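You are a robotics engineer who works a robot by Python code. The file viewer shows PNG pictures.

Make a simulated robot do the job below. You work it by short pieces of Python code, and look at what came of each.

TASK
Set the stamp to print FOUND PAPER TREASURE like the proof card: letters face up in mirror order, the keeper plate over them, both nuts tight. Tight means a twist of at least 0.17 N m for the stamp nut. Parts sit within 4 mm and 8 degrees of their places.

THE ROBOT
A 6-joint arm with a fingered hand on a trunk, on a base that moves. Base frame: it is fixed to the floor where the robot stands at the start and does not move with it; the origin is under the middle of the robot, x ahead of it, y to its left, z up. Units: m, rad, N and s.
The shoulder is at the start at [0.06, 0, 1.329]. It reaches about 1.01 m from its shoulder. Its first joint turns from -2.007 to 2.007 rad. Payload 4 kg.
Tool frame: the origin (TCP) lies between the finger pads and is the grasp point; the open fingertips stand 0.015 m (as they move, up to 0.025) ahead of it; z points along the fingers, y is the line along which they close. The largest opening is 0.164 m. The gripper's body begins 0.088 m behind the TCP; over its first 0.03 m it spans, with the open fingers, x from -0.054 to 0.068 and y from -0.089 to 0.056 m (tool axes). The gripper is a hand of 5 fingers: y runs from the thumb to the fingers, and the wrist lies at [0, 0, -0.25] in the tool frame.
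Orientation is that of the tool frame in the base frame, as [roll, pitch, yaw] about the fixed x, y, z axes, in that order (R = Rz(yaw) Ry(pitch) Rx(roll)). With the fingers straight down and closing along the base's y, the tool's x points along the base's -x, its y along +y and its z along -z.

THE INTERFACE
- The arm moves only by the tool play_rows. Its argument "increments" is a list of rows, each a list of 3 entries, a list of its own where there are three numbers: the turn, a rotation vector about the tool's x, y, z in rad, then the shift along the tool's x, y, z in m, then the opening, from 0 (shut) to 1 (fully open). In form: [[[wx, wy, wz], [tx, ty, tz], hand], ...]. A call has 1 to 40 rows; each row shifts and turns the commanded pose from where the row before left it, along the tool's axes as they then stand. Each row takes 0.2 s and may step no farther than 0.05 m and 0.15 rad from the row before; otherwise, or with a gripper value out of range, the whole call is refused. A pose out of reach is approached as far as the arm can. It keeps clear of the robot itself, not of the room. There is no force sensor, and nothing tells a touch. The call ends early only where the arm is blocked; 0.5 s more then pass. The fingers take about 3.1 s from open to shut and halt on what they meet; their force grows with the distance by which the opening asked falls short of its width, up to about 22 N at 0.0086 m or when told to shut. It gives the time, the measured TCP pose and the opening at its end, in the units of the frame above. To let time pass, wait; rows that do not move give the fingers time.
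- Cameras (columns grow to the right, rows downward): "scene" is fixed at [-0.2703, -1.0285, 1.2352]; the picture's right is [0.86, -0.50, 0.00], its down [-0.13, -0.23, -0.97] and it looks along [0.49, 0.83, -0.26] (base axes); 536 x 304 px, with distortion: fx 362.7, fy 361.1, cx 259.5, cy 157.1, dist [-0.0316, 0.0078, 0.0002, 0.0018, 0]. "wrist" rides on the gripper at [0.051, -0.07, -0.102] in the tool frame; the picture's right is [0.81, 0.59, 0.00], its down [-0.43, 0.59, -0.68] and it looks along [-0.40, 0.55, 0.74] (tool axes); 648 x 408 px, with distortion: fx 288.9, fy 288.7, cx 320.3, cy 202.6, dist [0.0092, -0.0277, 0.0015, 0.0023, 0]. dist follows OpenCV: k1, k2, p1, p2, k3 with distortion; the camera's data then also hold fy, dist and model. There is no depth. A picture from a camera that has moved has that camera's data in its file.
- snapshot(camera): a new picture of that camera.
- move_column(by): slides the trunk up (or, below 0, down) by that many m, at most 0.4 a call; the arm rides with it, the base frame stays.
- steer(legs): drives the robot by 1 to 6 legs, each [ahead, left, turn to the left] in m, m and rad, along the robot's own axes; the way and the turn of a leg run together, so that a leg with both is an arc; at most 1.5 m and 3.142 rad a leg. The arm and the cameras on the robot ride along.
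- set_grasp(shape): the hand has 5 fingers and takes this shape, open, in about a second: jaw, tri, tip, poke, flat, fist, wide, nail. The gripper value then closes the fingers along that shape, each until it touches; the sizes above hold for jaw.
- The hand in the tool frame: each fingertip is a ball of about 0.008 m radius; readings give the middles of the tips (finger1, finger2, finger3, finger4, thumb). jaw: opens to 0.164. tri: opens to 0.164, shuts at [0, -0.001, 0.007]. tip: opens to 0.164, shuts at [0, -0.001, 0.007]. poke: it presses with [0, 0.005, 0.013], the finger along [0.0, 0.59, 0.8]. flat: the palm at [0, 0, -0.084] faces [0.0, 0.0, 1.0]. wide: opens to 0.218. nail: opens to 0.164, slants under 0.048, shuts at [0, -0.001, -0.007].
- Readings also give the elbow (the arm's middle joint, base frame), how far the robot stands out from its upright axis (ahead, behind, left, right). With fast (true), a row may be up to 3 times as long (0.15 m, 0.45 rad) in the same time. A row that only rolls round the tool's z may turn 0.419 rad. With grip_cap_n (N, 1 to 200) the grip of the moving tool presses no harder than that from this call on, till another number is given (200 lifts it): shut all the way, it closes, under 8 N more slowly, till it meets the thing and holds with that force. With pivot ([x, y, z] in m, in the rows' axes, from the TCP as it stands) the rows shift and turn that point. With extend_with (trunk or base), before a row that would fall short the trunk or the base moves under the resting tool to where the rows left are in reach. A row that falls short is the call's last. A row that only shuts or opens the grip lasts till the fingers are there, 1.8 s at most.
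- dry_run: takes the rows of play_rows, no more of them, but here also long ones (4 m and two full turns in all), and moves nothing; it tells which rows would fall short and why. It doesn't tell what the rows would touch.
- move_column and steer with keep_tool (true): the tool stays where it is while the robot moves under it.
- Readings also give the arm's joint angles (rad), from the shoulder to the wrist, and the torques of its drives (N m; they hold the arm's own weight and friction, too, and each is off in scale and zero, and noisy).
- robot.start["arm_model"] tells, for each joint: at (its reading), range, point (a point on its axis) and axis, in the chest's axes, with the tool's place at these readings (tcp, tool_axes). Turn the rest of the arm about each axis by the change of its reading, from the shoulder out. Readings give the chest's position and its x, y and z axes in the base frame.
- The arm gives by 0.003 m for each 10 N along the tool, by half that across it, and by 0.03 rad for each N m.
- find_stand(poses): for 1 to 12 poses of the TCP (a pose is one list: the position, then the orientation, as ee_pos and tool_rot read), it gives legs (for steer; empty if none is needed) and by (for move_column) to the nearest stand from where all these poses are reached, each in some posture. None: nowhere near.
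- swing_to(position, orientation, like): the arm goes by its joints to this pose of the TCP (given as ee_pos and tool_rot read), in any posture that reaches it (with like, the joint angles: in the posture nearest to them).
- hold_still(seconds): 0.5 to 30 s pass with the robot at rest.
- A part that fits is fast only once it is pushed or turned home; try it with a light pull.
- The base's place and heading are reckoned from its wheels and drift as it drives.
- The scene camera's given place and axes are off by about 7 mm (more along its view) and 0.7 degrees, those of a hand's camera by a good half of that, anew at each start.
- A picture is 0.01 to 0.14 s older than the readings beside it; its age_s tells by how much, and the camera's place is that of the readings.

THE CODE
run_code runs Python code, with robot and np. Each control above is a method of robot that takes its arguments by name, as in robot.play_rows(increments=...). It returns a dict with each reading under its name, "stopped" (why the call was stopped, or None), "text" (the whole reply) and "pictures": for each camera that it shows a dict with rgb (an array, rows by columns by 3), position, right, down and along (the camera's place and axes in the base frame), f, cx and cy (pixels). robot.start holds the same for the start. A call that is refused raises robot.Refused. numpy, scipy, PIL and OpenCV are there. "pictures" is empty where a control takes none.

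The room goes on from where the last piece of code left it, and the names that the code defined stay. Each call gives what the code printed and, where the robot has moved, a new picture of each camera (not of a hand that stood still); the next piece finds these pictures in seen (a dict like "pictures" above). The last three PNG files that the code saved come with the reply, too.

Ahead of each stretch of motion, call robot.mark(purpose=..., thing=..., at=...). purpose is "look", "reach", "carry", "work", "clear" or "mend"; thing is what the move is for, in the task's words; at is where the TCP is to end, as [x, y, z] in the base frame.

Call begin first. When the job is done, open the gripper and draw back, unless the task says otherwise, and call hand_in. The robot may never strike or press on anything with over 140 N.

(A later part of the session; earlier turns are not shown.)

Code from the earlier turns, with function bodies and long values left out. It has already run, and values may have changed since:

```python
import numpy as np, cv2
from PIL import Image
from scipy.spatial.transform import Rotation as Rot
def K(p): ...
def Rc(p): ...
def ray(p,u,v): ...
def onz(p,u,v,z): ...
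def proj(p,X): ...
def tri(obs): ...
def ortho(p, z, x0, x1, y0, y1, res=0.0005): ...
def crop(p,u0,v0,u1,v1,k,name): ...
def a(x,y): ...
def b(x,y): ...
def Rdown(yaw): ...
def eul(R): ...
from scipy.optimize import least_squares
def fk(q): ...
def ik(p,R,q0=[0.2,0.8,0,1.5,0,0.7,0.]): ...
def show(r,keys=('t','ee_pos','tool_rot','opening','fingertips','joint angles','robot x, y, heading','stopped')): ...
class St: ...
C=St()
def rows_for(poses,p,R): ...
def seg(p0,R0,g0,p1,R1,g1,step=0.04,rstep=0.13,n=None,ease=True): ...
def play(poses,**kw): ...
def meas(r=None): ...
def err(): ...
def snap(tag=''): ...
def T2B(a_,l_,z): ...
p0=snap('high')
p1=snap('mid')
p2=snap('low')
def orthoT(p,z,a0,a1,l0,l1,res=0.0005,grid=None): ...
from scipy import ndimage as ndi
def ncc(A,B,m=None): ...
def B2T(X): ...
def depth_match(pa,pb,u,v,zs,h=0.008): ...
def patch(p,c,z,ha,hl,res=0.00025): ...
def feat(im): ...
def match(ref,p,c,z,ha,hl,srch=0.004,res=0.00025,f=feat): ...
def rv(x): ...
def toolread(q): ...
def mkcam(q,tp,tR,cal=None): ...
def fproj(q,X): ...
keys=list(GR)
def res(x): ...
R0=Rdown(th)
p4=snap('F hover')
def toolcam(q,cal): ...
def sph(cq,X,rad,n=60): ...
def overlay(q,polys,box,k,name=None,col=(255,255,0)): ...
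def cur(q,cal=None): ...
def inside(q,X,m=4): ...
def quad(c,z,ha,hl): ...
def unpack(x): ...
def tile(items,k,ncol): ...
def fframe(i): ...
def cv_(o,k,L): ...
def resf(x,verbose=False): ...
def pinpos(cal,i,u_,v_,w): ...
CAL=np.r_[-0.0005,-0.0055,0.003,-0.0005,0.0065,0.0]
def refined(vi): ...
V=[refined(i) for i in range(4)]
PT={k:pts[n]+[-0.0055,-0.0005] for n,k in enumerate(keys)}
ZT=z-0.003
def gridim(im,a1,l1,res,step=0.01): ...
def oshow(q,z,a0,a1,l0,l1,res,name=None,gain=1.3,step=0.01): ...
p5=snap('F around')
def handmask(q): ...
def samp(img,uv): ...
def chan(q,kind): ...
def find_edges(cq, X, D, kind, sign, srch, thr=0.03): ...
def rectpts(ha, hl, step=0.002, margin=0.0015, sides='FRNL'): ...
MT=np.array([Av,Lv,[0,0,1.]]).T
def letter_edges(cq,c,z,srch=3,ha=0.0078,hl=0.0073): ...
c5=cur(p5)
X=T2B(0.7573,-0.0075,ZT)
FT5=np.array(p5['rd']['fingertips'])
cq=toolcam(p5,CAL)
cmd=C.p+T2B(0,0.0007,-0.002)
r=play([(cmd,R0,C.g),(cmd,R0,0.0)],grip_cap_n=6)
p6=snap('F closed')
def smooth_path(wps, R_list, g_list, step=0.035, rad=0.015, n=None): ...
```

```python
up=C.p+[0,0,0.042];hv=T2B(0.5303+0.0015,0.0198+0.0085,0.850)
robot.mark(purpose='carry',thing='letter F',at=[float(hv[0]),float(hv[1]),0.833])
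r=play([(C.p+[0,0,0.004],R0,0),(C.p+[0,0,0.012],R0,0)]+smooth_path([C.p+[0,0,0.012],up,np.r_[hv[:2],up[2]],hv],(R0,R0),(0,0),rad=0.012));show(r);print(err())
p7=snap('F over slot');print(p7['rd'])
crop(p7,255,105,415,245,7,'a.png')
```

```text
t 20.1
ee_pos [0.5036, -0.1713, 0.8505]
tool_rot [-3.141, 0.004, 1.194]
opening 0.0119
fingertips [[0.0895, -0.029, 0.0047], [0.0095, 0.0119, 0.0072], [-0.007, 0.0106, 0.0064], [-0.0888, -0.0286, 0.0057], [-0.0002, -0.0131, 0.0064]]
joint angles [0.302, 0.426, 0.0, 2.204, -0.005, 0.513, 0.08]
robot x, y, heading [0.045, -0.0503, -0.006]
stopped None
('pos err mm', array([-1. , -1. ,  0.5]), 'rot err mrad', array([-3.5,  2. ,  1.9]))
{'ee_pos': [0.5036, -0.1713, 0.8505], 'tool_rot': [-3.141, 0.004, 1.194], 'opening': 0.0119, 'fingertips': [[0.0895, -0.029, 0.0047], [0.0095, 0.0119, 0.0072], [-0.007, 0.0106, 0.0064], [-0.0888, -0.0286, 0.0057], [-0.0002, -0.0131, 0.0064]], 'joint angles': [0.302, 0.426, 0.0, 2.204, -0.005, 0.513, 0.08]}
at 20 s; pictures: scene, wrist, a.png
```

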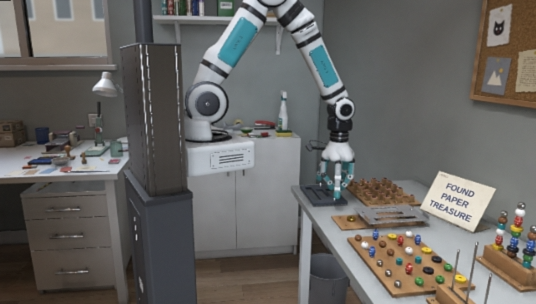

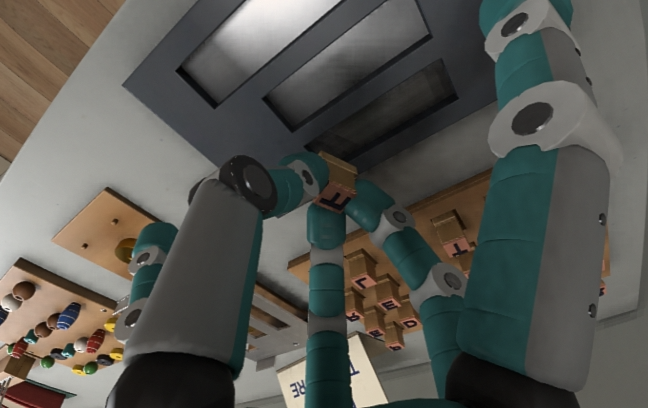

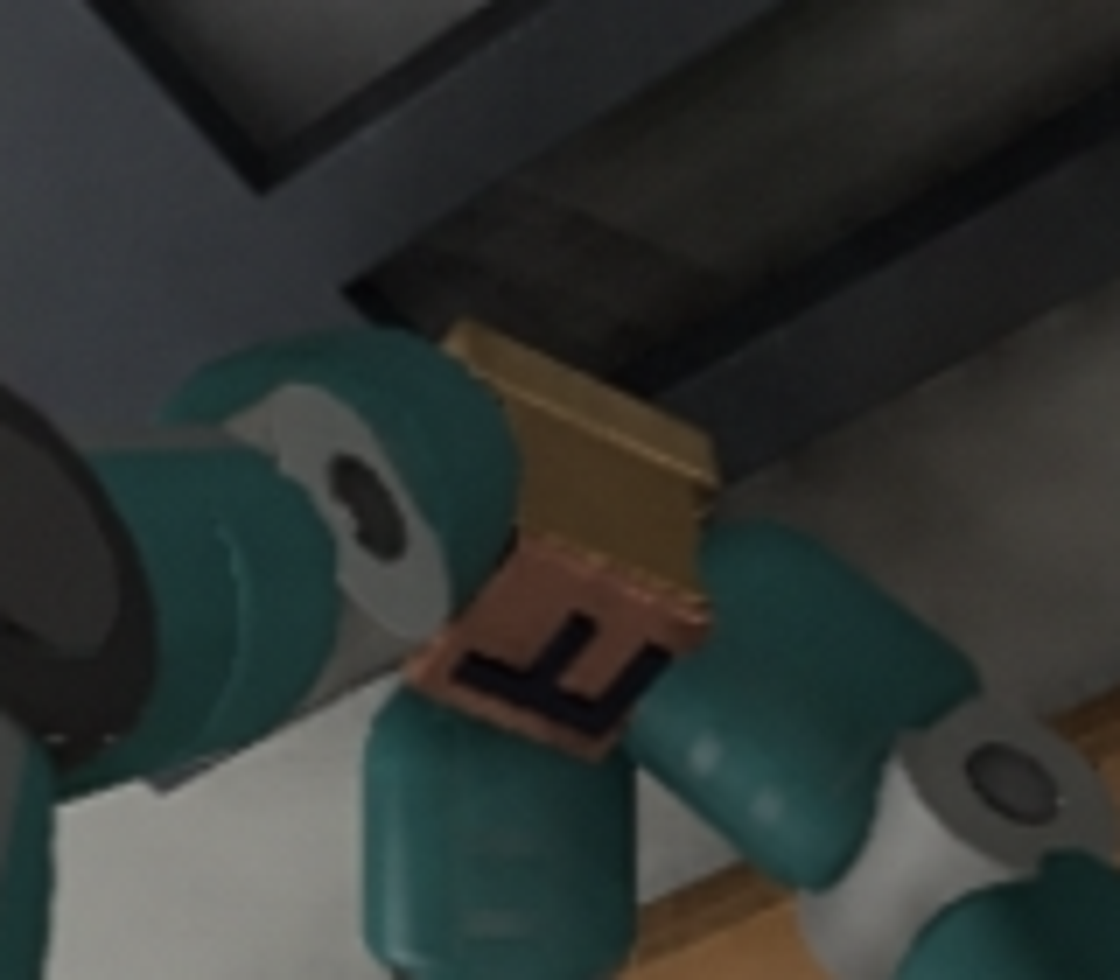

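```python
def gcrop(q,box,k,gain=2.0,gam=0.8,step=10):
    u0,v0,u1,v1=box;im=np.array(Image.fromarray(q['rgb'][v0:v1,u0:u1]).resize(((u1-u0)*k,(v1-v0)*k),Image.BICUBIC)).astype(float)
    im=(255*np.clip(im*gain/255,0,1)**gam).astype(np.uint8)
    for u in range((u0//step+1)*step,u1,step):
        x=int((u-u0+.5)*k);cv2.line(im,(x,0),(x,10),(255,255,0));cv2.putText(im,str(u),(x-14,24),0,0.45,(255,255,0))
    for v in range((v0//step+1)*step,v1,step):
        y=int((v-v0+.5)*k);cv2.line(im,(0,y),(10,y),(255,255,0));cv2.putText(im,str(v),(12,y+5),0,0.45,(255,255,0))
    return im
Image.fromarray(gcrop(p7,(295,135,375,225),12)).save('a.png')
Image.fromarray(gcrop(p5,(80,0,300,150),6,gain=1.5)).save('b.png')
```

```text
at 20 s; pictures: a.png, b.png
```

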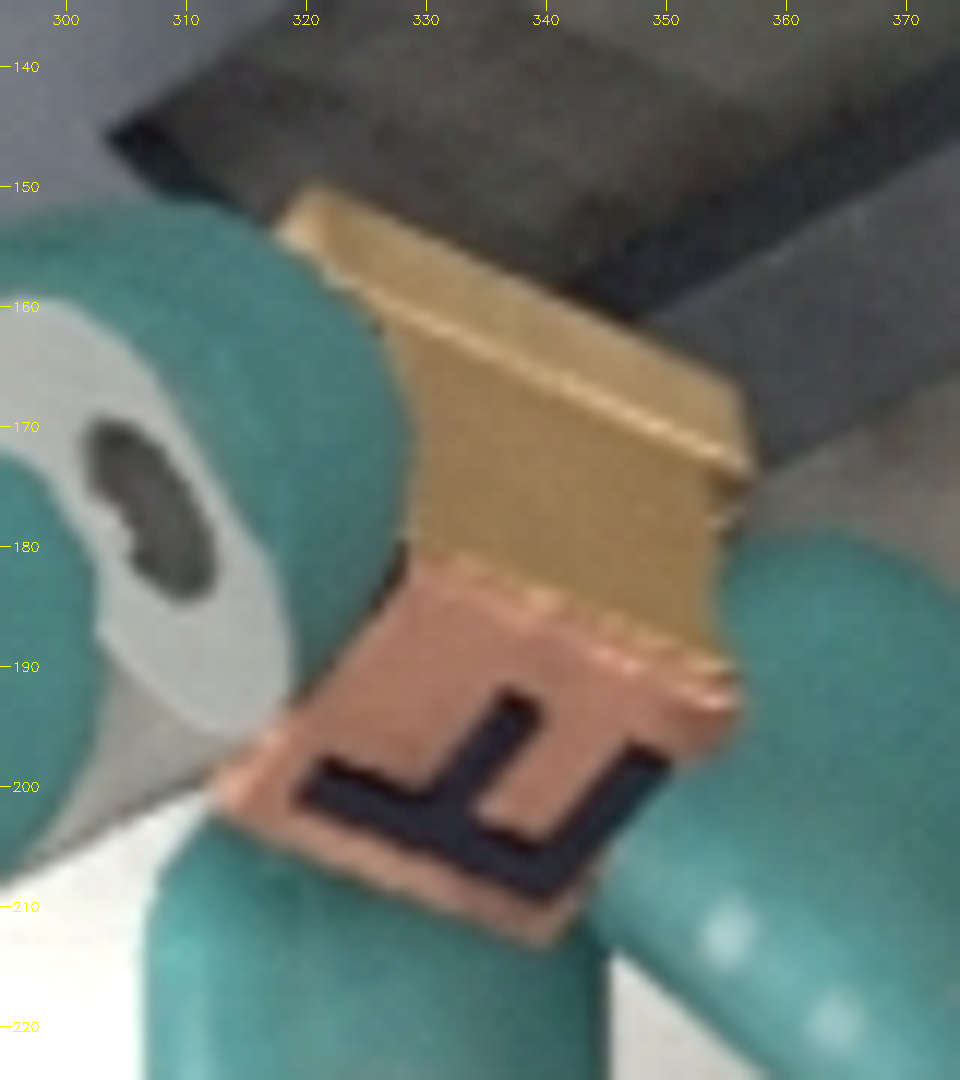

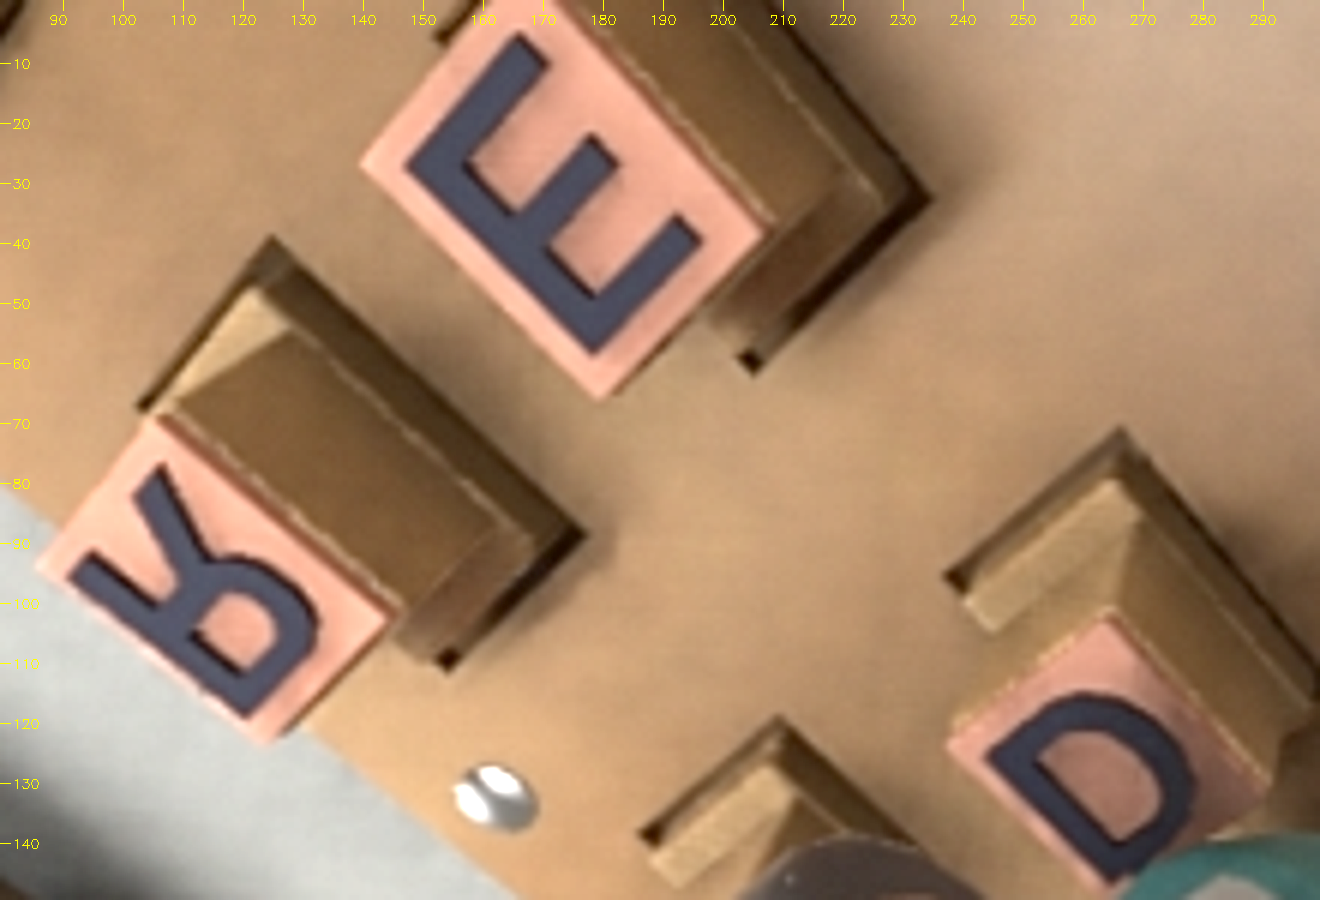

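```python
def cp(o,k,x,y): return np.array([o[0]+(x+.5)/k-.5,o[1]+(y+.5)/k-.5])
SG=dict(NL=(-1,1),FL=(1,1),FR=(1,-1),NR=(-1,-1))
obsR=[('top','NL',153,415),('top','FL',392,622),('top','FR',268,745),('top','NR',33,567),('sb','NL',290,332),('sb','FL',502,522),('ft','NL',256,290),('ft','FL',535,545),('pk','NL',272,235),('pk','FL',587,535),('pk','FR',447,673),('pk','NR',137,405)]
obsD=[('top','NL',1108,615),('top','NR',945,745),('top','FL',1268,790),('sb','NL',1140,512),('sb','NR',990,632),('ft','NL',1113,480),('ft','NR',965,597),('pk','NL',1121,428),('pk','NR',942,575)]
obsE=[('top','NR',358,162),('top','FR',600,402),('top','FL',767,230),('sb','FL',845,172),('ft','FL',885,205),('pk','FL',935,198),('pk','FR',754,377)]
obsF=[('top','NL',412,568),('top','NR',210,800),('top','FR',545,950),('top','FL',745,700),('ft','FL',755,475),('fb','FL',735,392),('fb','NL',312,182),('ft','NL',275,232)]
def lp(G,ty,cn):
    ha,hl,sa,sl,Hs,fa,Hb,pa,pl,Hp=G;i,j=SG[cn]
    return np.array(dict(top=(i*ha,j*hl,0),sb=(i*sa,j*sl,-Hs),ft=(i*fa,j*sl,-Hs),fb=(i*fa,j*sl,-Hb),pk=(i*pa,j*pl,-Hp))[ty])
L2T=np.array([[0,1,0],[1,0,0],[0,0,-1.]])  # letter (a,l,up) -> tool (x=l,y=a,z=down)
def resg(x):
    G=x[:10];out=[]
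    for n_,ob in enumerate((obsR,obsD,obsE)):
        c=x[10+2*n_:12+2*n_]
        for ty,cn,u,v in ob:
            X=MT@(lp(G,ty,cn)+[c[0],c[1],x[16]]+(np.r_[x[23+2*n_:25+2*n_],0] if ty=='pk' else 0));out+=list((fproj(c5,X)[0]-cp((80,0),6,u,v))/0.5)
    cq=toolcam(p7,CAL)
    for ty,cn,u,v in obsF:
        X=x[17:20]+L2T@rv(x[20:23])@lp(G,ty,cn);out+=list((fproj(cq,X)[0]-cp((295,135),12,u,v))/0.5)
    out+=[(x[16]-ZT)/0.0005]+list(x[23:]/0.0004)
    return np.array(out)
x0=np.r_[.0078,.0073,.008,.0075,.018,.011,.026,.0125,.009,.021,PT[2,5],PT[1,4],PT[2,4],ZT,0,0,0.002,0,0,0.4,np.zeros(6)]
sg=least_squares(resg,x0,x_scale=1e-3);sd=np.sqrt(np.diag(np.linalg.inv(sg.jac.T@sg.jac)))
print(sg.cost,len(sg.fun));print('G',sg.x[:10]*1000,sd[:10]*1000);print('held',sg.x[17:20]*1000,sd[17:20]*1000,np.degrees(sg.x[20:23]),np.degrees(sd[20:23]))
```

```text
52.41376117079401 79
G [ 7.6218  7.2598  7.8693  7.1226 16.7414 10.6606 21.226  12.243   8.8053
 20.3904] [0.0603 0.0729 0.0922 0.1002 0.2246 0.0924 0.5055 0.1104 0.0979 0.4752]
held [ 5.5271 -1.6517 -2.2062] [0.4608 0.7299 1.0002] [-0.8564  3.0622 23.1304] [0.7288 0.7758 0.6164]
at 20 s; pictures: none, as the robot has not moved
```

```python
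# stamp model: centre a,l, yaw, z, slot half depth, pitch, half len 5, half len 8, outer half a, outer half l
STP=np.array([0.4972,0.0586,0.0,0.8115,0.0117,0.033,0.039,0.0623,0.0565,0.088])
def stamp_rects(P_):
    ca,cl,yw,z_,hd,pit,h5,h8,oa,ol=P_
    return [(pit,hd,h5),(0,hd,h5),(-pit,hd,h8),(0,oa,ol)]
def stamp_pts(P_,U):
    # U rows: rect, ua, ul in [-1,1]
    rc=np.array(stamp_rects(P_))[U[:,0].astype(int)];a_=rc[:,0]+U[:,1]*rc[:,1];l_=U[:,2]*rc[:,2];c,s_=np.cos(P_[2]),np.sin(P_[2])
    return np.c_[P_[0]+c*a_-s_*l_,P_[1]+s_*a_+c*l_,np.full(len(U),P_[3])]@MT.T
SU=[];SD=[]
for ri,(ca,ha,hl) in enumerate(stamp_rects(STP)):
    Pn,Dn,Sn=rectpts(ha,hl,step=0.004,margin=0.002);SU+=list(np.c_[np.full(len(Pn),ri),Pn[:,0]/ha,Pn[:,1]/hl]);SD+=list(Dn)
SU=np.array(SU);SD=np.array(SD)@MT.T
THUMB_OPEN=[(104,0),(192,0),(190,165),(228,350),(236,408),(88,408),(70,175),(58,150)]
def fingerpolys(q):
    if q['rd']['opening']>0.12: return [THUMB_OPEN,[(470,0),(648,0),(648,408),(440,408),(462,220),(510,130),(545,60)] if q['rd']['fingertips'][0][0]>0.1 else [(465,0),(648,0),(648,408),(440,408),(462,220)],[(305,278),(345,278),(352,408),(300,408)]]
    return [[(330,150),(275,130),(240,140),(215,130),(160,165),(130,300),(80,260),(80,408),(648,408),(648,0),(470,0),(480,150),(460,260),(390,180),(360,170),(360,145)]]
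def occ(q):
    if '_occ' not in q:
        m=handmask(q).astype(np.uint8)
        for P_ in fingerpolys(q): cv2.fillPoly(m,[np.array(P_,np.int32)],1)
        q['_occ']=m.astype(np.float32)
    return q['_occ']
def stamp_edges(cq,srch=3,boxes=()):
    X=stamp_pts(STP,SU);c=(X-cq['position'])@Rc(cq);v=(c[:,2]>0.03)&(np.hypot(c[:,0],c[:,1])<1.35*c[:,2])
    idx=np.where(v)[0]
    if len(idx)==0: return idx,np.zeros((0,2)),np.zeros((0,2))
    # walls facing the camera are dark: inside darker
    nin=np.cross(SD[idx],[0,0,1.]);facing=((cq['position']-X[idx])*nin).sum(1)>0.01
    sign=np.where(SU[idx,0]==3,-1,np.where(facing,-1,0))
    e,n,ok,g=find_edges(cq,X[idx],SD[idx],'lum',sign,srch,thr=0.06)
    ok&=samp(occ(cq),e)<0.05
    ok&=~((SU[idx,0]==3)&(((cq['position']-X[idx])*nin).sum(1)<0.005))  # outer side walls seen: skip
    if len(boxes):
        m=np.zeros((408,648),np.uint8)
        for B_ in boxes: cv2.fillConvexPoly(m,cv2.convexHull(fproj(cq,B_).round().astype(np.int32)),1)
        ok&=samp(cv2.dilate(m,np.ones((9,9),np.uint8)).astype(np.float32),e)<0.05
    return idx[ok],e[ok],n[ok]
def stamp_polys(cq):
    out=[]
    for ri in range(4):
        t=np.linspace(-1,1,12);U=np.array([(ri,1,-x) for x in t]+[(ri,-x,-1) for x in t]+[(ri,-1,x) for x in t]+[(ri,x,1) for x in t]);X=stamp_pts(STP,U)
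        c=(X-cq['position'])@Rc(cq);v=(c[:,2]>0.03)&(np.hypot(c[:,0],c[:,1])<1.35*c[:,2]);uv=fproj(cq,X)
        out+=[uv[i:i+2] for i in range(len(uv)-1) if v[i] and v[i+1]]
    return out
c7=cur(p7);idx,e,n=stamp_edges(c7,4)
q=dict(c7);q['rgb']=(255*(c7['rgb']/255.)**0.6).astype(np.uint8)
im=overlay(q,stamp_polys(c7),(100,0,520,220),3)
for p_ in e: cv2.circle(im,tuple(((p_-[100,0]+.5)*3-.5).round().astype(int).tolist()),2,(0,255,0),-1)
Image.fromarray(im).save('a.png')
```

```text
at 20 s; pictures: a.png
```

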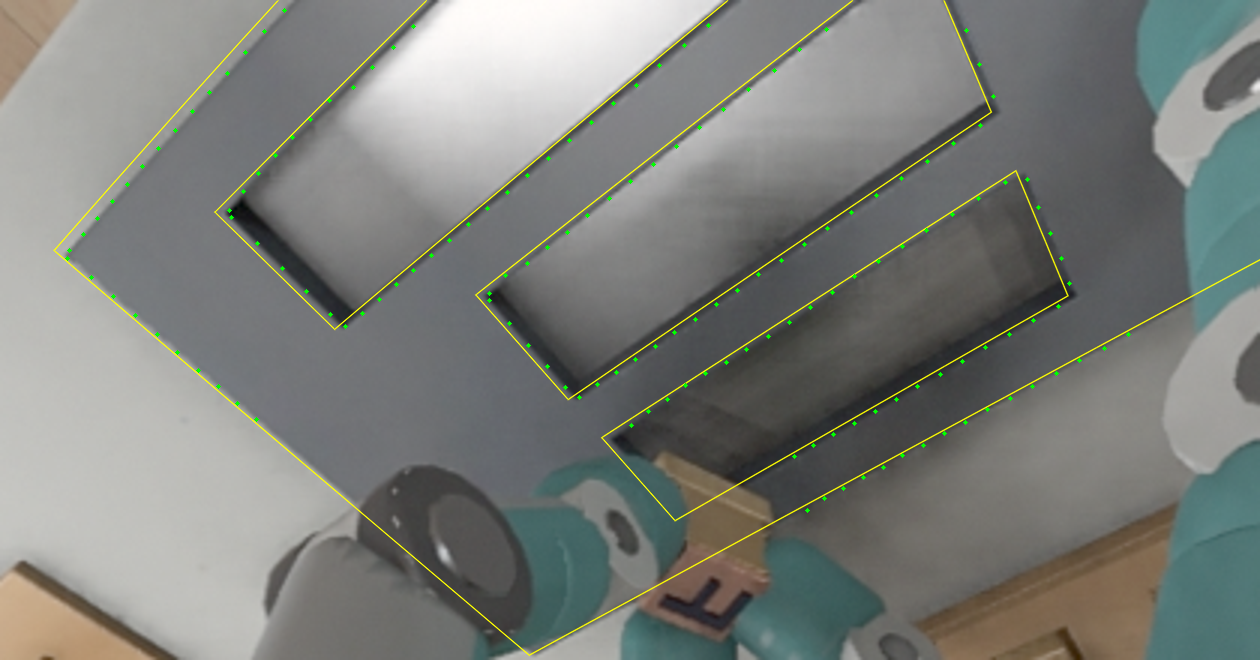

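```python
# templates from p1 (centre = face centre estimate)
def tfeat(im): 
    im=im.astype(np.float32);return im[...,0]
REFV=V[1];TPL={k:patch(REFV,PT[k]+[0.001,0.0005],ZT,0.0072,0.007) for k in keys}
PT={k:PT[k]+[0.001,0.0005] for k in keys}
GONE=set()
def letter_obs(cq,gone=(),srch=0.004):
    out={}
    for k in keys:
        if k in gone: continue
        Q=quad(PT[k],ZT,0.008,0.0075);c=(Q-cq['position'])@Rc(cq)
        if (c[:,2]<0.03).any() or (np.hypot(c[:,0],c[:,1])>1.3*c[:,2]).any() or not inside(cq,Q,2): continue
        d=T2B(*PT[k],ZT)-cq['position']
        if -d[2]/np.linalg.norm(d)<0.5: continue
        res_=0.00025;big=tfeat(patch(cq,PT[k],ZT,0.0072+srch,0.007+srch))
        sig=np.sqrt(max(0.0,(0.75*0.33/289)**2-(0.75*np.linalg.norm(d)/289)**2))/res_
        if sig>0.3: big=cv2.GaussianBlur(big,(0,0),sig)
        m=cv2.matchTemplate(big,tfeat(TPL[k]),cv2.TM_CCOEFF_NORMED);i,j=np.unravel_index(m.argmax(),m.shape)
        if i in(0,m.shape[0]-1) or j in (0,m.shape[1]-1) or m[i,j]<0.85: continue
        di=(m[i-1,j]-m[i+1,j])/(2*(m[i-1,j]-2*m[i,j]+m[i+1,j]));dj=(m[i,j-1]-m[i,j+1])/(2*(m[i,j-1]-2*m[i,j]+m[i,j+1]));n=srch/res_
        out[k]=fproj(cq,T2B(PT[k][0]-(i+di-n)*res_,PT[k][1]-(j+dj-n)*res_,ZT))[0]
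    return out
SIGV=np.array([.0006,.0006,.0006,.0012,.0012,.0012])
def posed(q,d,cal=None):
    if '_tr' not in q: q['_tr']=toolread(q)
    tp,tR=q['_tr'];return mkcam(q,tp+d[:3],rv(d[3:])@tR,cal)
def vres(cq,ob,pt,zt,stp):
    out=[]
    if ob['L']:
        X=np.array([[pt[k][0],pt[k][1],zt] for k in ob['L']])@MT.T;out.append(((fproj(cq,X)-np.array(list(ob['L'].values())))/0.2).ravel())
    idx,e,n=ob['S']
    if len(idx): out.append(((fproj(cq,stamp_pts(stp,SU[idx]))-e)*n).sum(1)/0.4)
    return np.concatenate(out) if out else np.zeros(0)
def observe(q,srch=3):
    cq=posed(q,q.get('d',np.zeros(6)));q['ob']=dict(L=letter_obs(cq,q.get('gone',())),S=stamp_edges(cq,srch,q.get('boxes',())))
def BA(vs):
    global CAL,PT,ZT,STP
    nv=len(vs);P0=np.array([PT[k] for k in keys])
    def un(x): return x[:3],x[3],x[4:14],dict(zip(keys,x[14:62].reshape(-1,2))),x[62:].reshape(nv,6)
    def f(x):
        dr_,zt,stp,pt,dv_=un(x);out=[dr_/0.007,(dv_/SIGV).ravel(),(x[14:62]-P0.ravel())/0.01,(stp-STP)/0.01]
        for q,d in zip(vs,dv_): out.append(vres(posed(q,d,np.r_[CAL[:3],dr_]),q['ob'],pt,zt,stp))
        return np.concatenate(out)
    x0=np.r_[CAL[3:],ZT,STP,P0.ravel(),np.array([q.get('d',np.zeros(6)) for q in vs]).ravel()]
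    so=least_squares(f,x0,x_scale=1e-3,loss='soft_l1',f_scale=1.5,max_nfev=25);dr_,ZT,STP,PT,dv_=un(so.x);CAL=np.r_[CAL[:3],dr_]
    for q,d in zip(vs,dv_): q['d']=d
    print('cost',round(so.cost),len(so.fun),'dr',dr_*1000,'ZT',ZT,'\nSTP',STP*1000);return so
p6['gone']={(0,4)};p7['gone']={(0,4)}
VS=[p0,p1,p2,p4,p5,p6,p7]
for it in range(2):
    for q in VS: observe(q,4 if it==0 else 2)
    so=BA(VS)
for q in VS:
    rr=vres(posed(q,q['d']),q['ob'],PT,ZT,STP);print(q['tag'],len(q['ob']['L']),len(q['ob']['S'][0]),'rms',np.sqrt((rr**2).mean()).round(2),(q['d']*1000).round(1),'vs cmd',(B2T(posed(q,q['d'])['tp']-q['cmd'][0])*1000).round(1),(B2T(Rot.from_matrix(posed(q,q['d'])['tR']@q['cmd'][1].T).as_rotvec())*1000).round(1))
```

```text
cost 190 680 dr [-1.6167  2.9353 -3.2674] ZT 0.8294513895554869 
STP [497.3166  58.065    1.4203 811.121   11.7292  33.152   39.1255  62.3614
  56.5806  88.9476]
cost 148 678 dr [-1.4848  3.1666 -2.9425] ZT 0.8294131801537232 
STP [497.2919  58.1315   1.9047 811.0765  11.7215  33.1468  39.1145  62.3331
  56.6027  88.9031]
high 24 87 rms 1.01 [ 0.1  0.6  0.1 -0.1 -0.6  1.2] vs cmd [-1.1  0.9 -1.1] [-6.  -1.1  1.2]
mid 24 84 rms 0.59 [ 0.3 -0.  -0.  -0.5  0.3  0.2] vs cmd [-0.9  0.6  0.3] [-5.5 -0.5  0.8]
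low 19 84 rms 0.54 [ 0.7 -0.5  0.1 -0.4 -0.3 -1.7] vs cmd [-0.4 -0.8 -0.3] [-5.5 -1.4 -0.1]
F hover 5 0 rms 0.56 [-0.2  0.  -0.6 -0.  -0.1  0.5] vs cmd [-1.4  0.1 -1. ] [-3.7  1.3  1.9]
F around 6 0 rms 0.52 [-0.  -0.1  0.2 -0.1 -0.1  0. ] vs cmd [-1.1 -0.9  0.3] [-4.3  2.6  1.2]
F closed 4 0 rms 0.14 [-0.1  0.6 -0.2 -0.   0.1  0.1] vs cmd [-1.4 -1.   1.1] [-1.6  2.5  1.6]
F over slot 2 152 rms 1.02 [-1.  -0.5  0.3  1.4  0.8 -0.4] vs cmd [-0.9 -2.   1.2] [-2.6  1.6  0.6]
at 20 s; pictures: none, as the robot has not moved
```

```python
G=sg.x[:10].copy()
def cam(q): return posed(q,q.get('d',np.zeros(6)))
_ga,_gl=np.meshgrid(np.arange(-0.0068,0.00681,0.0003),np.arange(-0.0063,0.00631,0.0003),indexing='ij');GP=np.c_[_ga.ravel(),_gl.ravel(),np.zeros(_ga.size)]
def red(q,sig):
    key='_red%.1f'%sig
    if key not in q: q[key]=cv2.GaussianBlur(np.log(q['rgb'][...,0].astype(np.float32)+15),(0,0),sig)
    return q[key]
def nrm(v,w):
    B=np.c_[np.ones(len(v)),GP[:,0],GP[:,1]];v=v-B@np.linalg.lstsq(B*w[:,None],v*w,rcond=None)[0];return v*w/np.sqrt((v*v*w*w).sum()/max(1,(w*w).sum()))
def heldX(h,Pl): return h[:3]+(np.atleast_2d(Pl)@rv(h[3:]).T)@L2T.T
def photo_res(q,ref,k,h,sig,w):
    cq=toolcam(q,CAL);T=samp(red(ref,sig),fproj(cam(ref),(GP+[PT[k][0],PT[k][1],ZT])@MT.T))
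    return nrm(samp(red(q,sig),fproj(cq,heldX(h,GP))),w)-nrm(T,w)
def wire(h):
    L=[]
    for ty in('top','ft','fb'): L.append(heldX(h,[lp(G,ty,c) for c in('NL','FL','FR','NR','NL')]))
    for c in SG: L.append(heldX(h,[lp(G,'sb',c)*[1,1,0],lp(G,'sb',c)]));L.append(heldX(h,[lp(G,'ft',c),lp(G,'fb',c)]))
    return L
for q,h in ((p7,sg.x[17:23].copy()),(p6,np.r_[0.001,0,0.002,0,0,0.05])):
    for sig in (2.0,1.0,0.6):
        w=1-(samp(chan(q,'mask'),fproj(toolcam(q,CAL),heldX(h,GP)))>0.1).astype(float)
        so=least_squares(lambda x:photo_res(q,p5,(0,4),x,sig,w),h,x_scale=[1e-3]*3+[.05]*3,diff_step=None);h=so.x
        print(q['tag'],sig,(h[:3]*1000).round(2),np.degrees(h[3:]).round(1),np.sqrt((so.fun**2).mean()).round(3),w.mean())
    q['h']=h
ims=[overlay(dict(q,rgb=np.clip(q['rgb']*1.8,0,255).astype(np.uint8)),[fproj(toolcam(q,CAL),X) for X in wire(q['h'])],(295,135,375,225),8) for q in (p6,p7)]
Image.fromarray(np.hstack(ims)).save('a.png')
```

```text
F over slot 2.0 [1.97 2.99 3.61] [-5.5  2.3 20.6] 0.298 0.8963599595551062
F over slot 1.0 [3.3  0.94 0.99] [-6.2  1.7 20.7] 0.199 0.8852376137512639
F over slot 0.6 [3.31 0.94 1.  ] [-6.4  1.5 20.8] 0.192 0.8624873609706775
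F closed 2.0 [ 1.58 -1.99 -0.04] [-0.2  1.6  4.9] 0.166 0.9575328614762386
F closed 1.0 [ 1.82 -2.34 -0.46] [-0.4  1.7  5. ] 0.158 0.9777553083923155
F closed 0.6 [ 1.8  -2.29 -0.39] [-0.8  1.7  5.2] 0.156 0.9787664307381193
at 20 s; pictures: a.png
```

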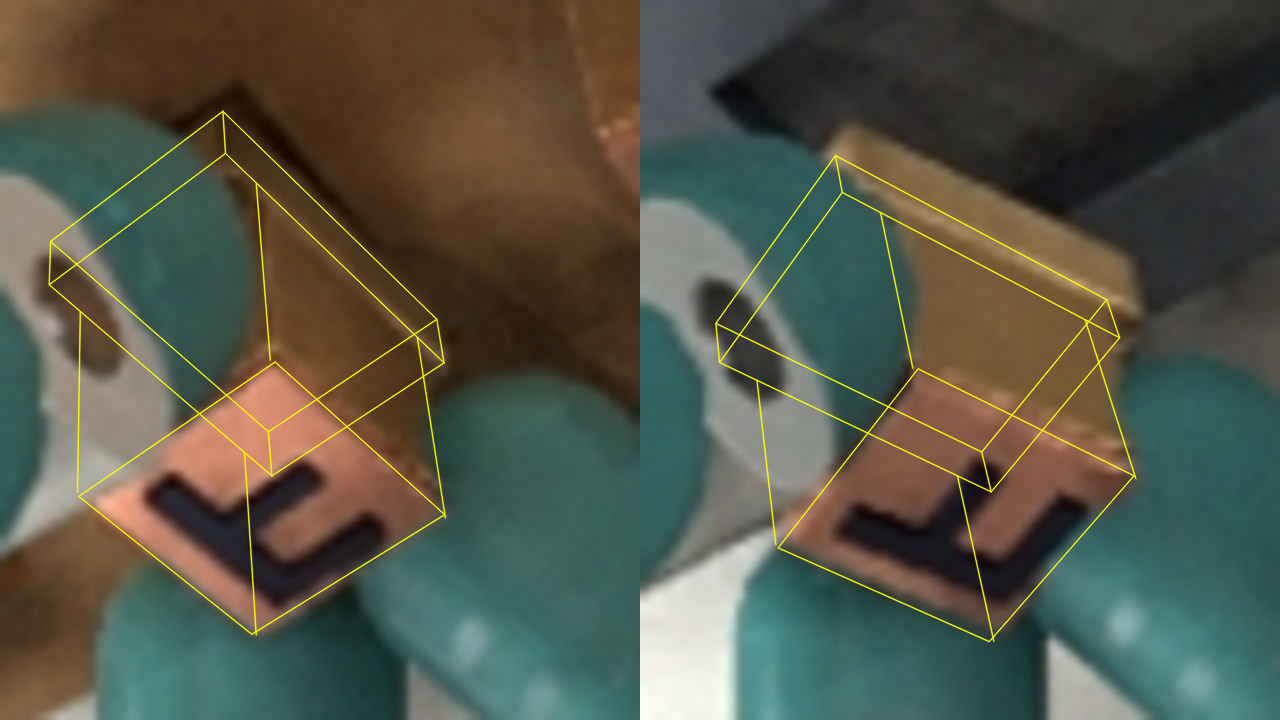

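```python
c5=cam(p5)
def resg2(x,wp=1.0):
    G_=x[:10];out=[]
    for n_,ob in enumerate((obsR,obsD,obsE)):
        c=x[10+2*n_:12+2*n_]
        for ty,cn,u,v in ob:
            X=MT@(lp(G_,ty,cn)+[c[0],c[1],x[16]]+(np.r_[x[23+2*n_:25+2*n_],0] if ty=='pk' else 0));out+=list((fproj(c5,X)[0]-cp((80,0),6,u,v))/0.6)
    cq=toolcam(p7,CAL);h=x[17:23]
    for ty,cn,u,v in obsF:
        out+=list((fproj(cq,heldX(h,lp(G_,ty,cn)))[0]-cp((295,135),12,u,v))/(1.0 if ty=='top' else 0.5))
    out+=[(x[16]-ZT)/0.0003]+list(x[23:29]/0.0004)+list(x[29:31]/0.0004)
    h2=h.copy();h2[:3]=heldX(h,[x[29],x[30],0])[0]
    out+=list(photo_res(p7,p5,(0,4),h2,0.7,w7)*wp)
    return np.array(out)
w7=1-(samp(ndi.maximum_filter(chan(p7,'mask'),3),fproj(toolcam(p7,CAL),heldX(p7['h'],GP)))>0.1).astype(float)
for wp in (0.3,1.0):
    sg2=least_squares(lambda x:resg2(x,wp),np.r_[sg.x,0,0],x_scale=1e-3,loss='soft_l1');sd=np.sqrt(np.diag(np.linalg.inv(sg2.jac.T@sg2.jac)))
    print(sg2.cost);print('G',sg2.x[:10]*1000);print('held',sg2.x[17:20]*1000,sd[17:20]*1000,np.degrees(sg2.x[20:23]),sg2.x[29:]*1000)
G=sg2.x[:10].copy();p7['h']=sg2.x[17:23].copy()
Image.fromarray(overlay(dict(p7,rgb=np.clip(p7['rgb']*1.8,0,255).astype(np.uint8)),[fproj(toolcam(p7,CAL),X) for X in wire(p7['h'])],(295,135,375,225),10)).save('a.png')
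# slot wall depth
for zz in (STP[3]-0.005,): oshow(dict(cam(p7),rgb=(255*(p7['rgb']/255.)**0.55).astype(np.uint8)),STP[3],0.445,0.56,-0.015,0.105,0.0001,'b.png',gain=1.1)
print(B2T(cam(p7)['position']))
```

```text
26.548335514573193
G [ 7.634   7.3131  7.8851  7.1444 16.6351 10.5899 21.9924 12.2194  8.7915
 20.2586]
held [ 4.8996 -1.4145 -1.7449] [0.4529 0.7444 0.9954] [-1.6477  1.9875 22.8561] [ 0.0946 -0.3945]
65.84835945536813
G [ 7.6554  7.3119  7.9008  7.1929 16.6248 10.6424 22.2317 12.232   8.7996
 20.3028]
held [ 4.6472 -0.6085 -0.5776] [0.2099 0.2974 0.4348] [-2.664   2.0567 22.3658] [ 0.0587 -0.7079]
[0.4555 0.077  0.9502]
at 20 s; pictures: a.png, b.png
```

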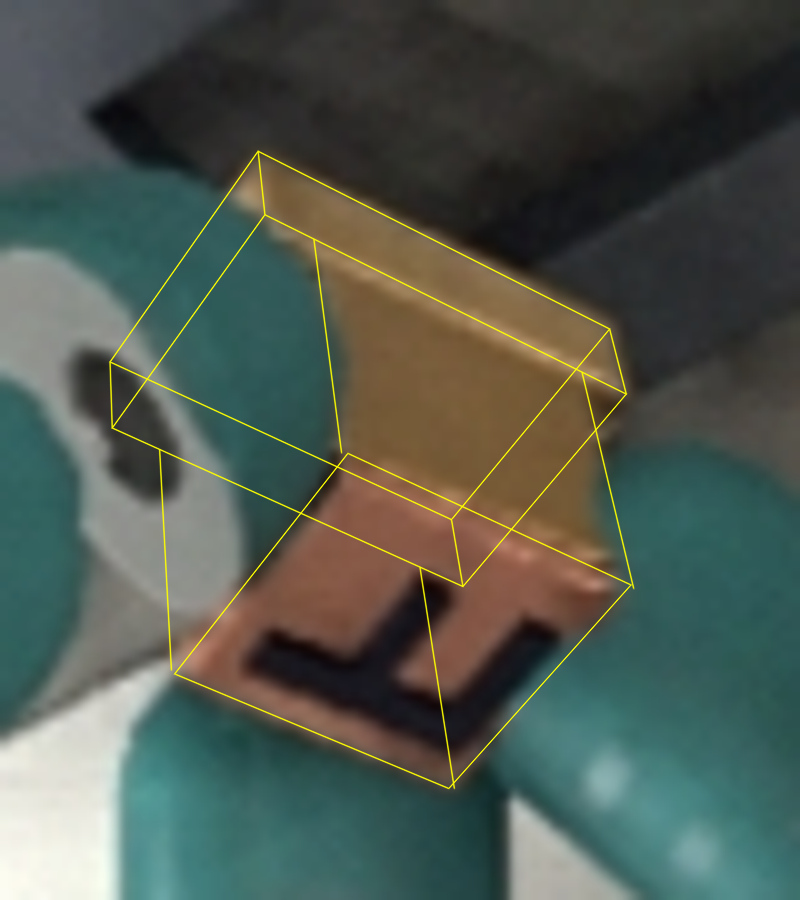

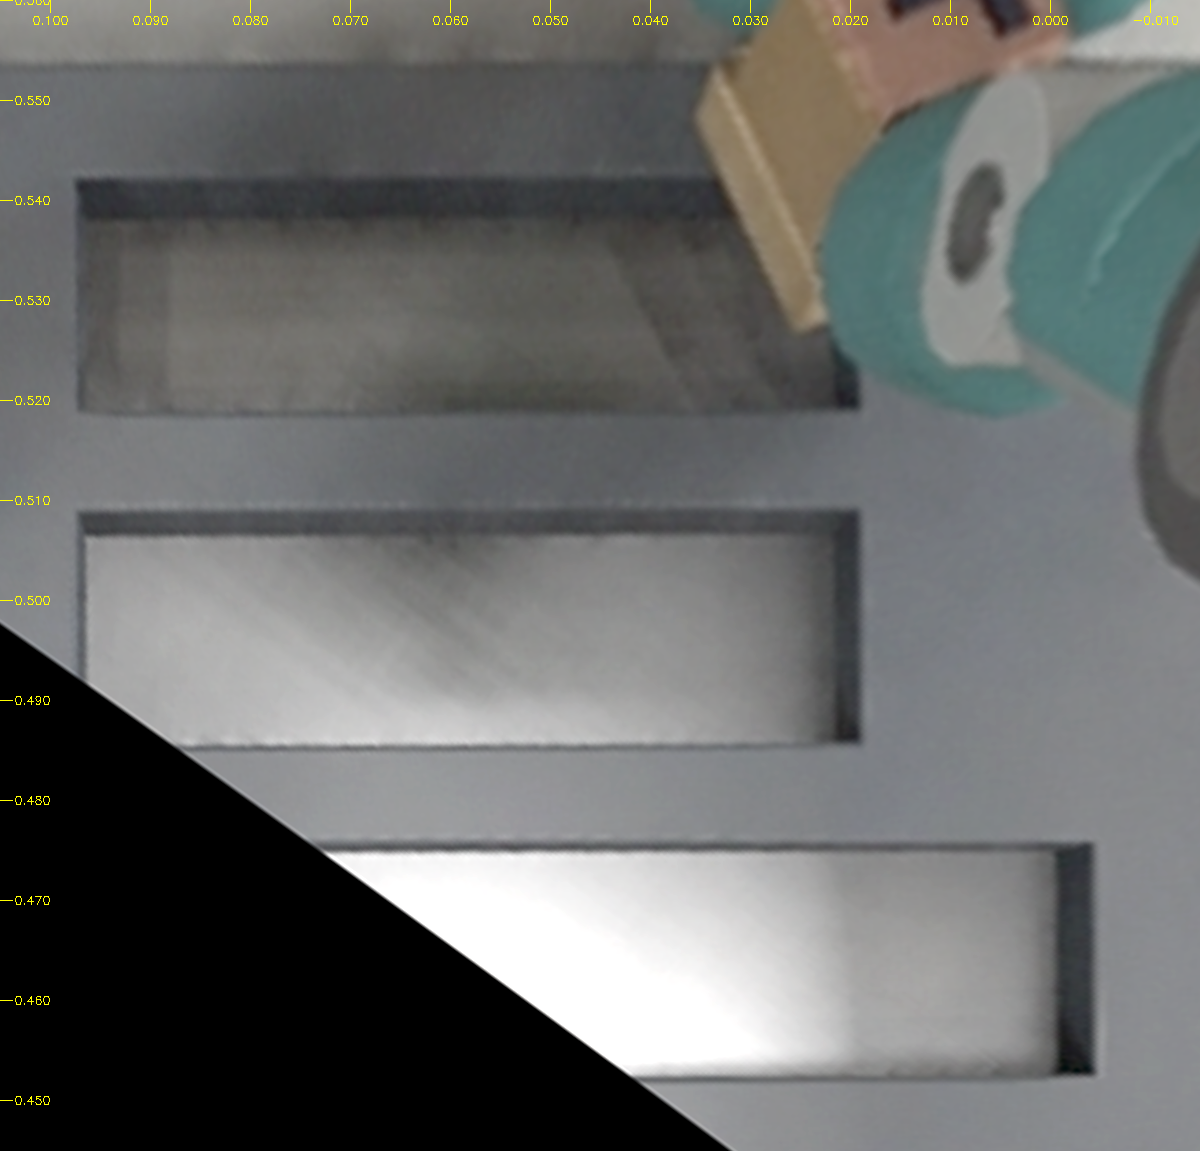

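```python
WORDS=['FOUND','PAPER','TREASURE'];PITCH=0.01548
def slotpos(row,i):
    n=len(WORDS[row]);a_=STP[5]*(1-row);l_=(i-(n-1)/2)*PITCH;c,s_=np.cos(STP[2]),np.sin(STP[2])
    return np.array([STP[0]+c*a_-s_*l_,STP[1]+s_*a_+c*l_])
def letter_world(q,h=None):
    h=q['h'] if h is None else h;cq=cam(q)
    foot=B2T(cq['tp']+cq['tR']@heldX(h,[0,0,-G[6]])[0]);Rl=MT.T@cq['tR']@L2T@rv(h[3:])
    return foot,np.degrees(Rot.from_matrix(Rl).as_rotvec())
def cmd_for(q,foot,h=None,tilt=1.0):
    h=q['h'] if h is None else h;cq=cam(q)
    hr=h[3:]*[tilt,tilt,1]
    tRd=MT@rv([0,0,STP[2]])@rv(hr).T@L2T.T;tpd=MT@foot-tRd@heldX(h,[0,0,-G[6]])[0]
    return q['cmd'][0]+(tpd-cq['tp']),tRd@cq['tR'].T@q['cmd'][1]
def localize(q,gone=None,boxes=()):
    q['gone']=set(GONE if gone is None else gone);q['boxes']=boxes;q['d']=np.zeros(6)
    for srch in (4,2):
        observe(q,srch)
        so=least_squares(lambda d:np.r_[d/SIGV,vres(posed(q,d),q['ob'],PT,ZT,STP)],q['d'],x_scale=1e-3,loss='soft_l1',f_scale=1.5);q['d']=so.x
    cq=cam(q);rr=so.fun[6:]
    print('loc',q['tag'],'L',len(q['ob']['L']),'S',len(q['ob']['S'][0]),'rms',np.sqrt((rr**2).mean()).round(2) if len(rr) else None,'d',(q['d']*1000).round(1),'vs cmd',(B2T(cq['tp']-q['cmd'][0])*1000).round(1))
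    return cq
GONE={(0,4)}
print(letter_world(p7),slotpos(0,0))
ft=np.r_[slotpos(0,0)+[0,0.001],STP[3]+0.003]
cp_,cR=cmd_for(p7,ft,tilt=0.8);print(B2T(cp_),np.degrees(Rot.from_matrix(MT.T@cR@R0.T@MT).as_rotvec()))
robot.mark(purpose='carry',thing='letter F',at=[float(x) for x in cp_-[0,0,0.008]])
r=play(seg(C.p,C.R,0,cp_,cR,0,n=5));show(r);print(err())
p8=snap('F low');localize(p8)
Image.fromarray(overlay(dict(p8,rgb=(255*np.clip(p8['rgb']*1.5/255,0,1)**0.7).astype(np.uint8)),[fproj(toolcam(p8,CAL),X) for X in wire(p7['h'])]+stamp_polys(cam(p8)),(275,115,395,225),9)).save('a.png')
```

```text
(array([0.5296, 0.0298, 0.8296]), array([-2.7923,  2.1758, 22.4006])) [0.5305 0.0272]
[0.5304 0.0259 0.8344] [  2.2609  -1.7623 -22.2916]
t 21.5
ee_pos [0.5009, -0.1709, 0.8365]
tool_rot [3.118, -0.04, 0.809]
opening 0.0138
fingertips [[0.0895, -0.029, 0.0047], [0.0076, 0.0108, 0.0057], [-0.0069, 0.0111, 0.0061], [-0.0888, -0.0286, 0.0057], [-0.0003, -0.0142, 0.0058]]
joint angles [0.323, 0.442, 0.0, 2.243, 0.068, 0.417, 0.379]
robot x, y, heading [0.045, -0.0503, -0.006]
stopped None
('pos err mm', array([-1.5,  1.2,  2.1]), 'rot err mrad', array([-4. ,  2.2,  5.5]))
loc F low L 0 S 128 rms 1.18 d [-0.6 -0.6 -0.2  0.4  1.9 -1.9] vs cmd [-1.7 -0.1  1.4]
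at 22 s; pictures: scene, wrist, a.png
```

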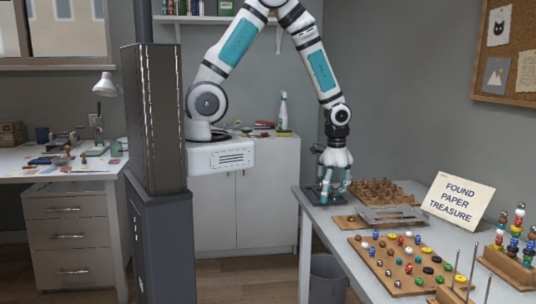

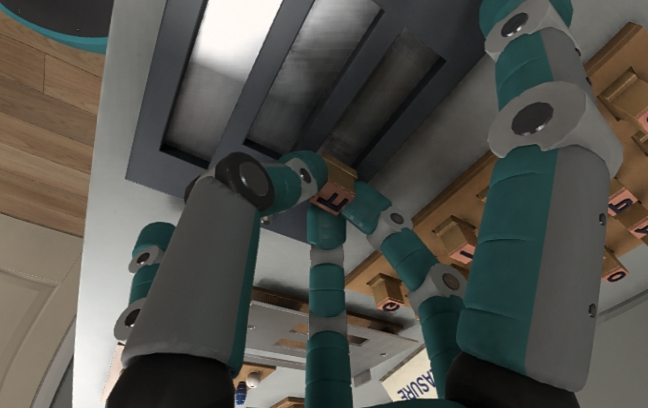

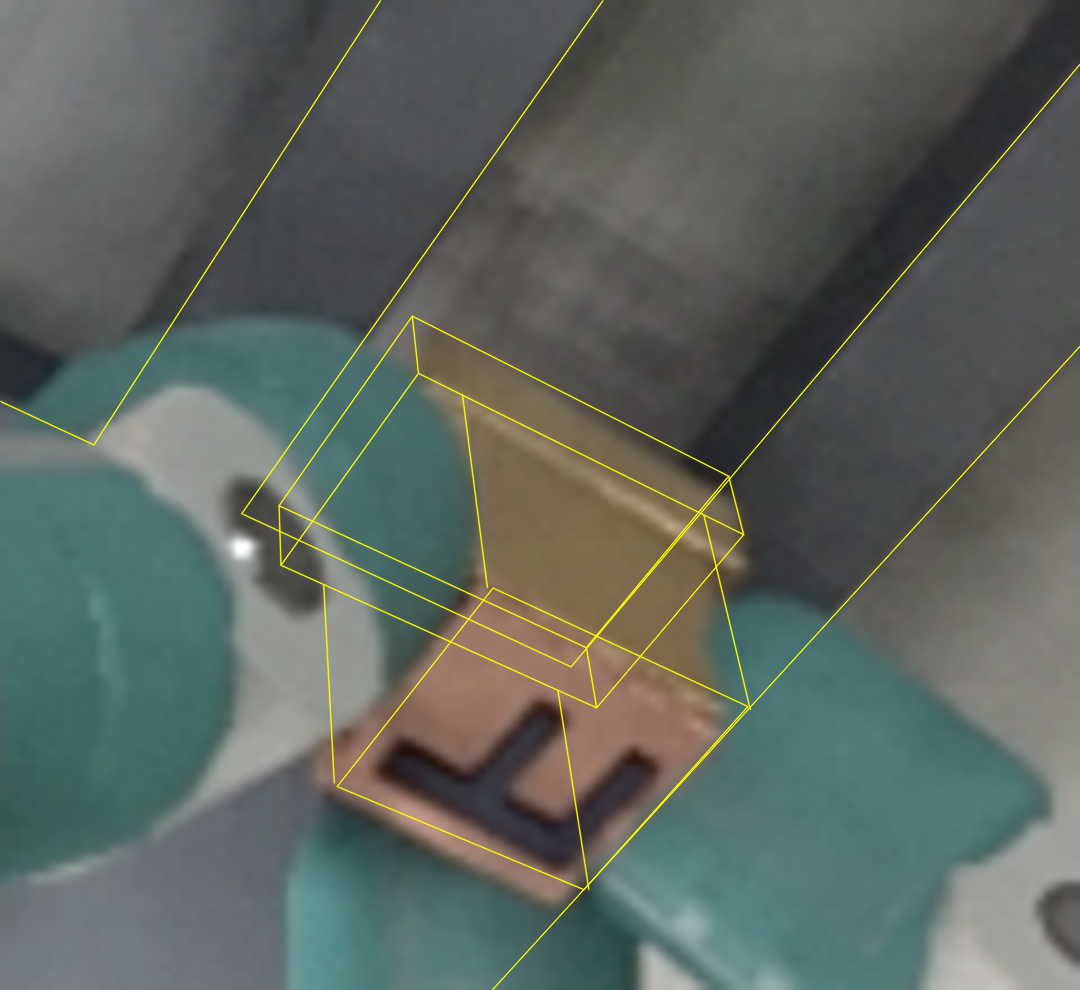

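```python
def woodch(q):
    if '_wood' not in q:
        im=q['rgb'].astype(np.float32);q['_wood']=cv2.GaussianBlur((im[...,0]-im[...,2])/60.,(0,0),0.5)
    return q['_wood']
def foot_sil(h,cq):
    # silhouette edge samples of the foot, in letter coords
    Rl=L2T@rv(h[3:]);cl=Rl.T@(cq['position']-h[:3]);fa,sl,Hs,Hb=G[5],G[3],G[4],G[6];out=[]
    def add(A_,B_,n):
        for t in np.linspace(0.12,0.88,n): out.append((A_+(B_-A_)*t,(B_-A_)/np.linalg.norm(B_-A_)))
    vN=cl[0]<-fa;vL=cl[1]>sl
    if vL: add(lp(G,'fb','NL'),lp(G,'fb','FL'),14);add(lp(G,'fb','FL'),lp(G,'ft','FL'),4)
    if vN: add(lp(G,'fb','NR'),lp(G,'fb','NL'),10);add(lp(G,'ft','NR'),lp(G,'fb','NR'),4)
    if not vL: add(lp(G,'fb','NL'),lp(G,'ft','NL'),4)
    return np.array([o[0] for o in out]),np.array([o[1] for o in out])
def fit_held(q,ref,k,h0,prior=None,show_=True,wp=0.6):
    cq=toolcam(q,CAL);woodch(q);h=h0.copy();off=np.zeros(2)
    mk=ndi.maximum_filter(chan(q,'mask'),1)
    for it,(sig,srch) in enumerate(((2.0,5),(1.2,3),(0.7,2),(0.7,1.5))):
        w=1-(samp(mk,fproj(cq,heldX(h,GP)))>0.1).astype(float)
        Pl,Dl=foot_sil(h,cq);e,n,ok,g=find_edges(cq,heldX(h,Pl),heldX(h,Dl)-h[:3],'wood',1,srch,thr=0.06)
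        def f(x):
            hh=x[:6];h2=hh.copy();h2[:3]=heldX(hh,[x[6],x[7],0])[0]
            out=[photo_res(q,ref,k,h2,sig,w)*wp,((fproj(cq,heldX(hh,Pl[ok]))-e[ok])*n[ok]).sum(1)/0.4 if ok.any() else [],x[6:]/0.0003,(hh-h0)/[.004,.004,.0025,.1,.1,.3]]
            return np.concatenate(out)
        so=least_squares(f,np.r_[h,off],x_scale=[1e-3]*3+[.05]*3+[1e-3]*2,loss='soft_l1');h=so.x[:6];off=so.x[6:]
    q['h']=h;pr=so.fun[:len(GP)]/wp
    print('held',(h[:3]*1000).round(1),np.degrees(h[3:]).round(1),'photo',np.sqrt((pr**2).mean()).round(2),'edges',int(ok.sum()),np.sqrt((so.fun[len(GP):len(GP)+ok.sum()]**2).mean()).round(2),'off',(off*1000).round(1))
    q['he']=e[ok];return h
def heldpic(q,name=None,box=(280,120,390,225),k=9,stamp=True):
    qq=dict(q,rgb=(255*np.clip(q['rgb']*1.5/255,0,1)**0.7).astype(np.uint8))
    im=overlay(qq,[fproj(toolcam(q,CAL),X) for X in wire(q['h'])],box,k)
    if stamp:
        for P_ in stamp_polys(cam(q)): cv2.polylines(im,[(((P_-box[:2]+.5)*k-.5)*16).round().astype(np.int32)],False,(0,255,255),1,cv2.LINE_AA,4)
    for p_ in q.get('he',[]): cv2.circle(im,tuple(((p_-box[:2]+.5)*k-.5).round().astype(int).tolist()),2,(255,0,0),-1)
    if name: Image.fromarray(im).save(name)
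    return im
h7=p7['h'].copy();fit_held(p7,p5,(0,4),h7);print(letter_world(p7))
fit_held(p8,p5,(0,4),h7);print(letter_world(p8),slotpos(0,0),STP[3]);heldpic(p8,'a.png')
```

```text
Traceback (most recent call last):
  File "code34", line 38, in <module>
    h7=p7['h'].copy();fit_held(p7,p5,(0,4),h7);print(letter_world(p7))
                      ~~~~~~~~^^^^^^^^^^^^^^^^
  File "code34", line 21, in fit_held
    Pl,Dl=foot_sil(h,cq);e,n,ok,g=find_edges(cq,heldX(h,Pl),heldX(h,Dl)-h[:3],'wood',1,srch,thr=0.06)
                                  ~~~~~~~~~~^^^^^^^^^^^^^^^^^^^^^^^^^^^^^^^^^^^^^^^^^^^^^^^^^^^^^^^^^
  File "code22", line 19, in find_edges
    ss=np.arange(-srch-1,srch+1.01,0.25);img=chan(cq,kind)
                                             ~~~~^^^^^^^^^
  File "code22", line 14, in chan
    q[key]=cv2.GaussianBlur(c,(0,0),0.6)
                            ^
UnboundLocalError: cannot access local variable 'c' where it is not associated with a value
at 22 s; pictures: none, as the robot has not moved
```

```python
def chan(q,kind):
    key='_'+kind
    if key not in q:
        im=q['rgb'].astype(np.float32)
        if kind=='mask': q[key]=handmask(q).astype(np.float32);return q[key]
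        if kind=='wood': return woodch(q)
        c=np.log(im[...,2]+8)*0.6+np.log(im[...,0]+8)*0.4 if kind=='pink' else np.log(im.mean(2)+12)
        q[key]=cv2.GaussianBlur(c,(0,0),0.6)
    return q[key]
fit_held(p7,p5,(0,4),h7);print(letter_world(p7))
fit_held(p8,p5,(0,4),h7);print(letter_world(p8),slotpos(0,0),STP[3]);heldpic(p8,'a.png')
```

```text
held [ 5.  -0.9 -0.9] [-2.9  2.6 22.8] photo 0.24 edges 18 0.35 off [ 0.  -0.9]
(array([0.5292, 0.03  , 0.8299]), array([-3.0674,  2.7575, 22.8191]))
held [ 4.  -1.7 -1.5] [-1.7 -2.4 19.3] photo 0.2 edges 18 0.33 off [-0.1 -0.5]
(array([0.5302, 0.0298, 0.8152]), array([-0.4672, -4.053 , -2.8625])) [0.5305 0.0272] 0.811076505129741
at 22 s; pictures: a.png
```

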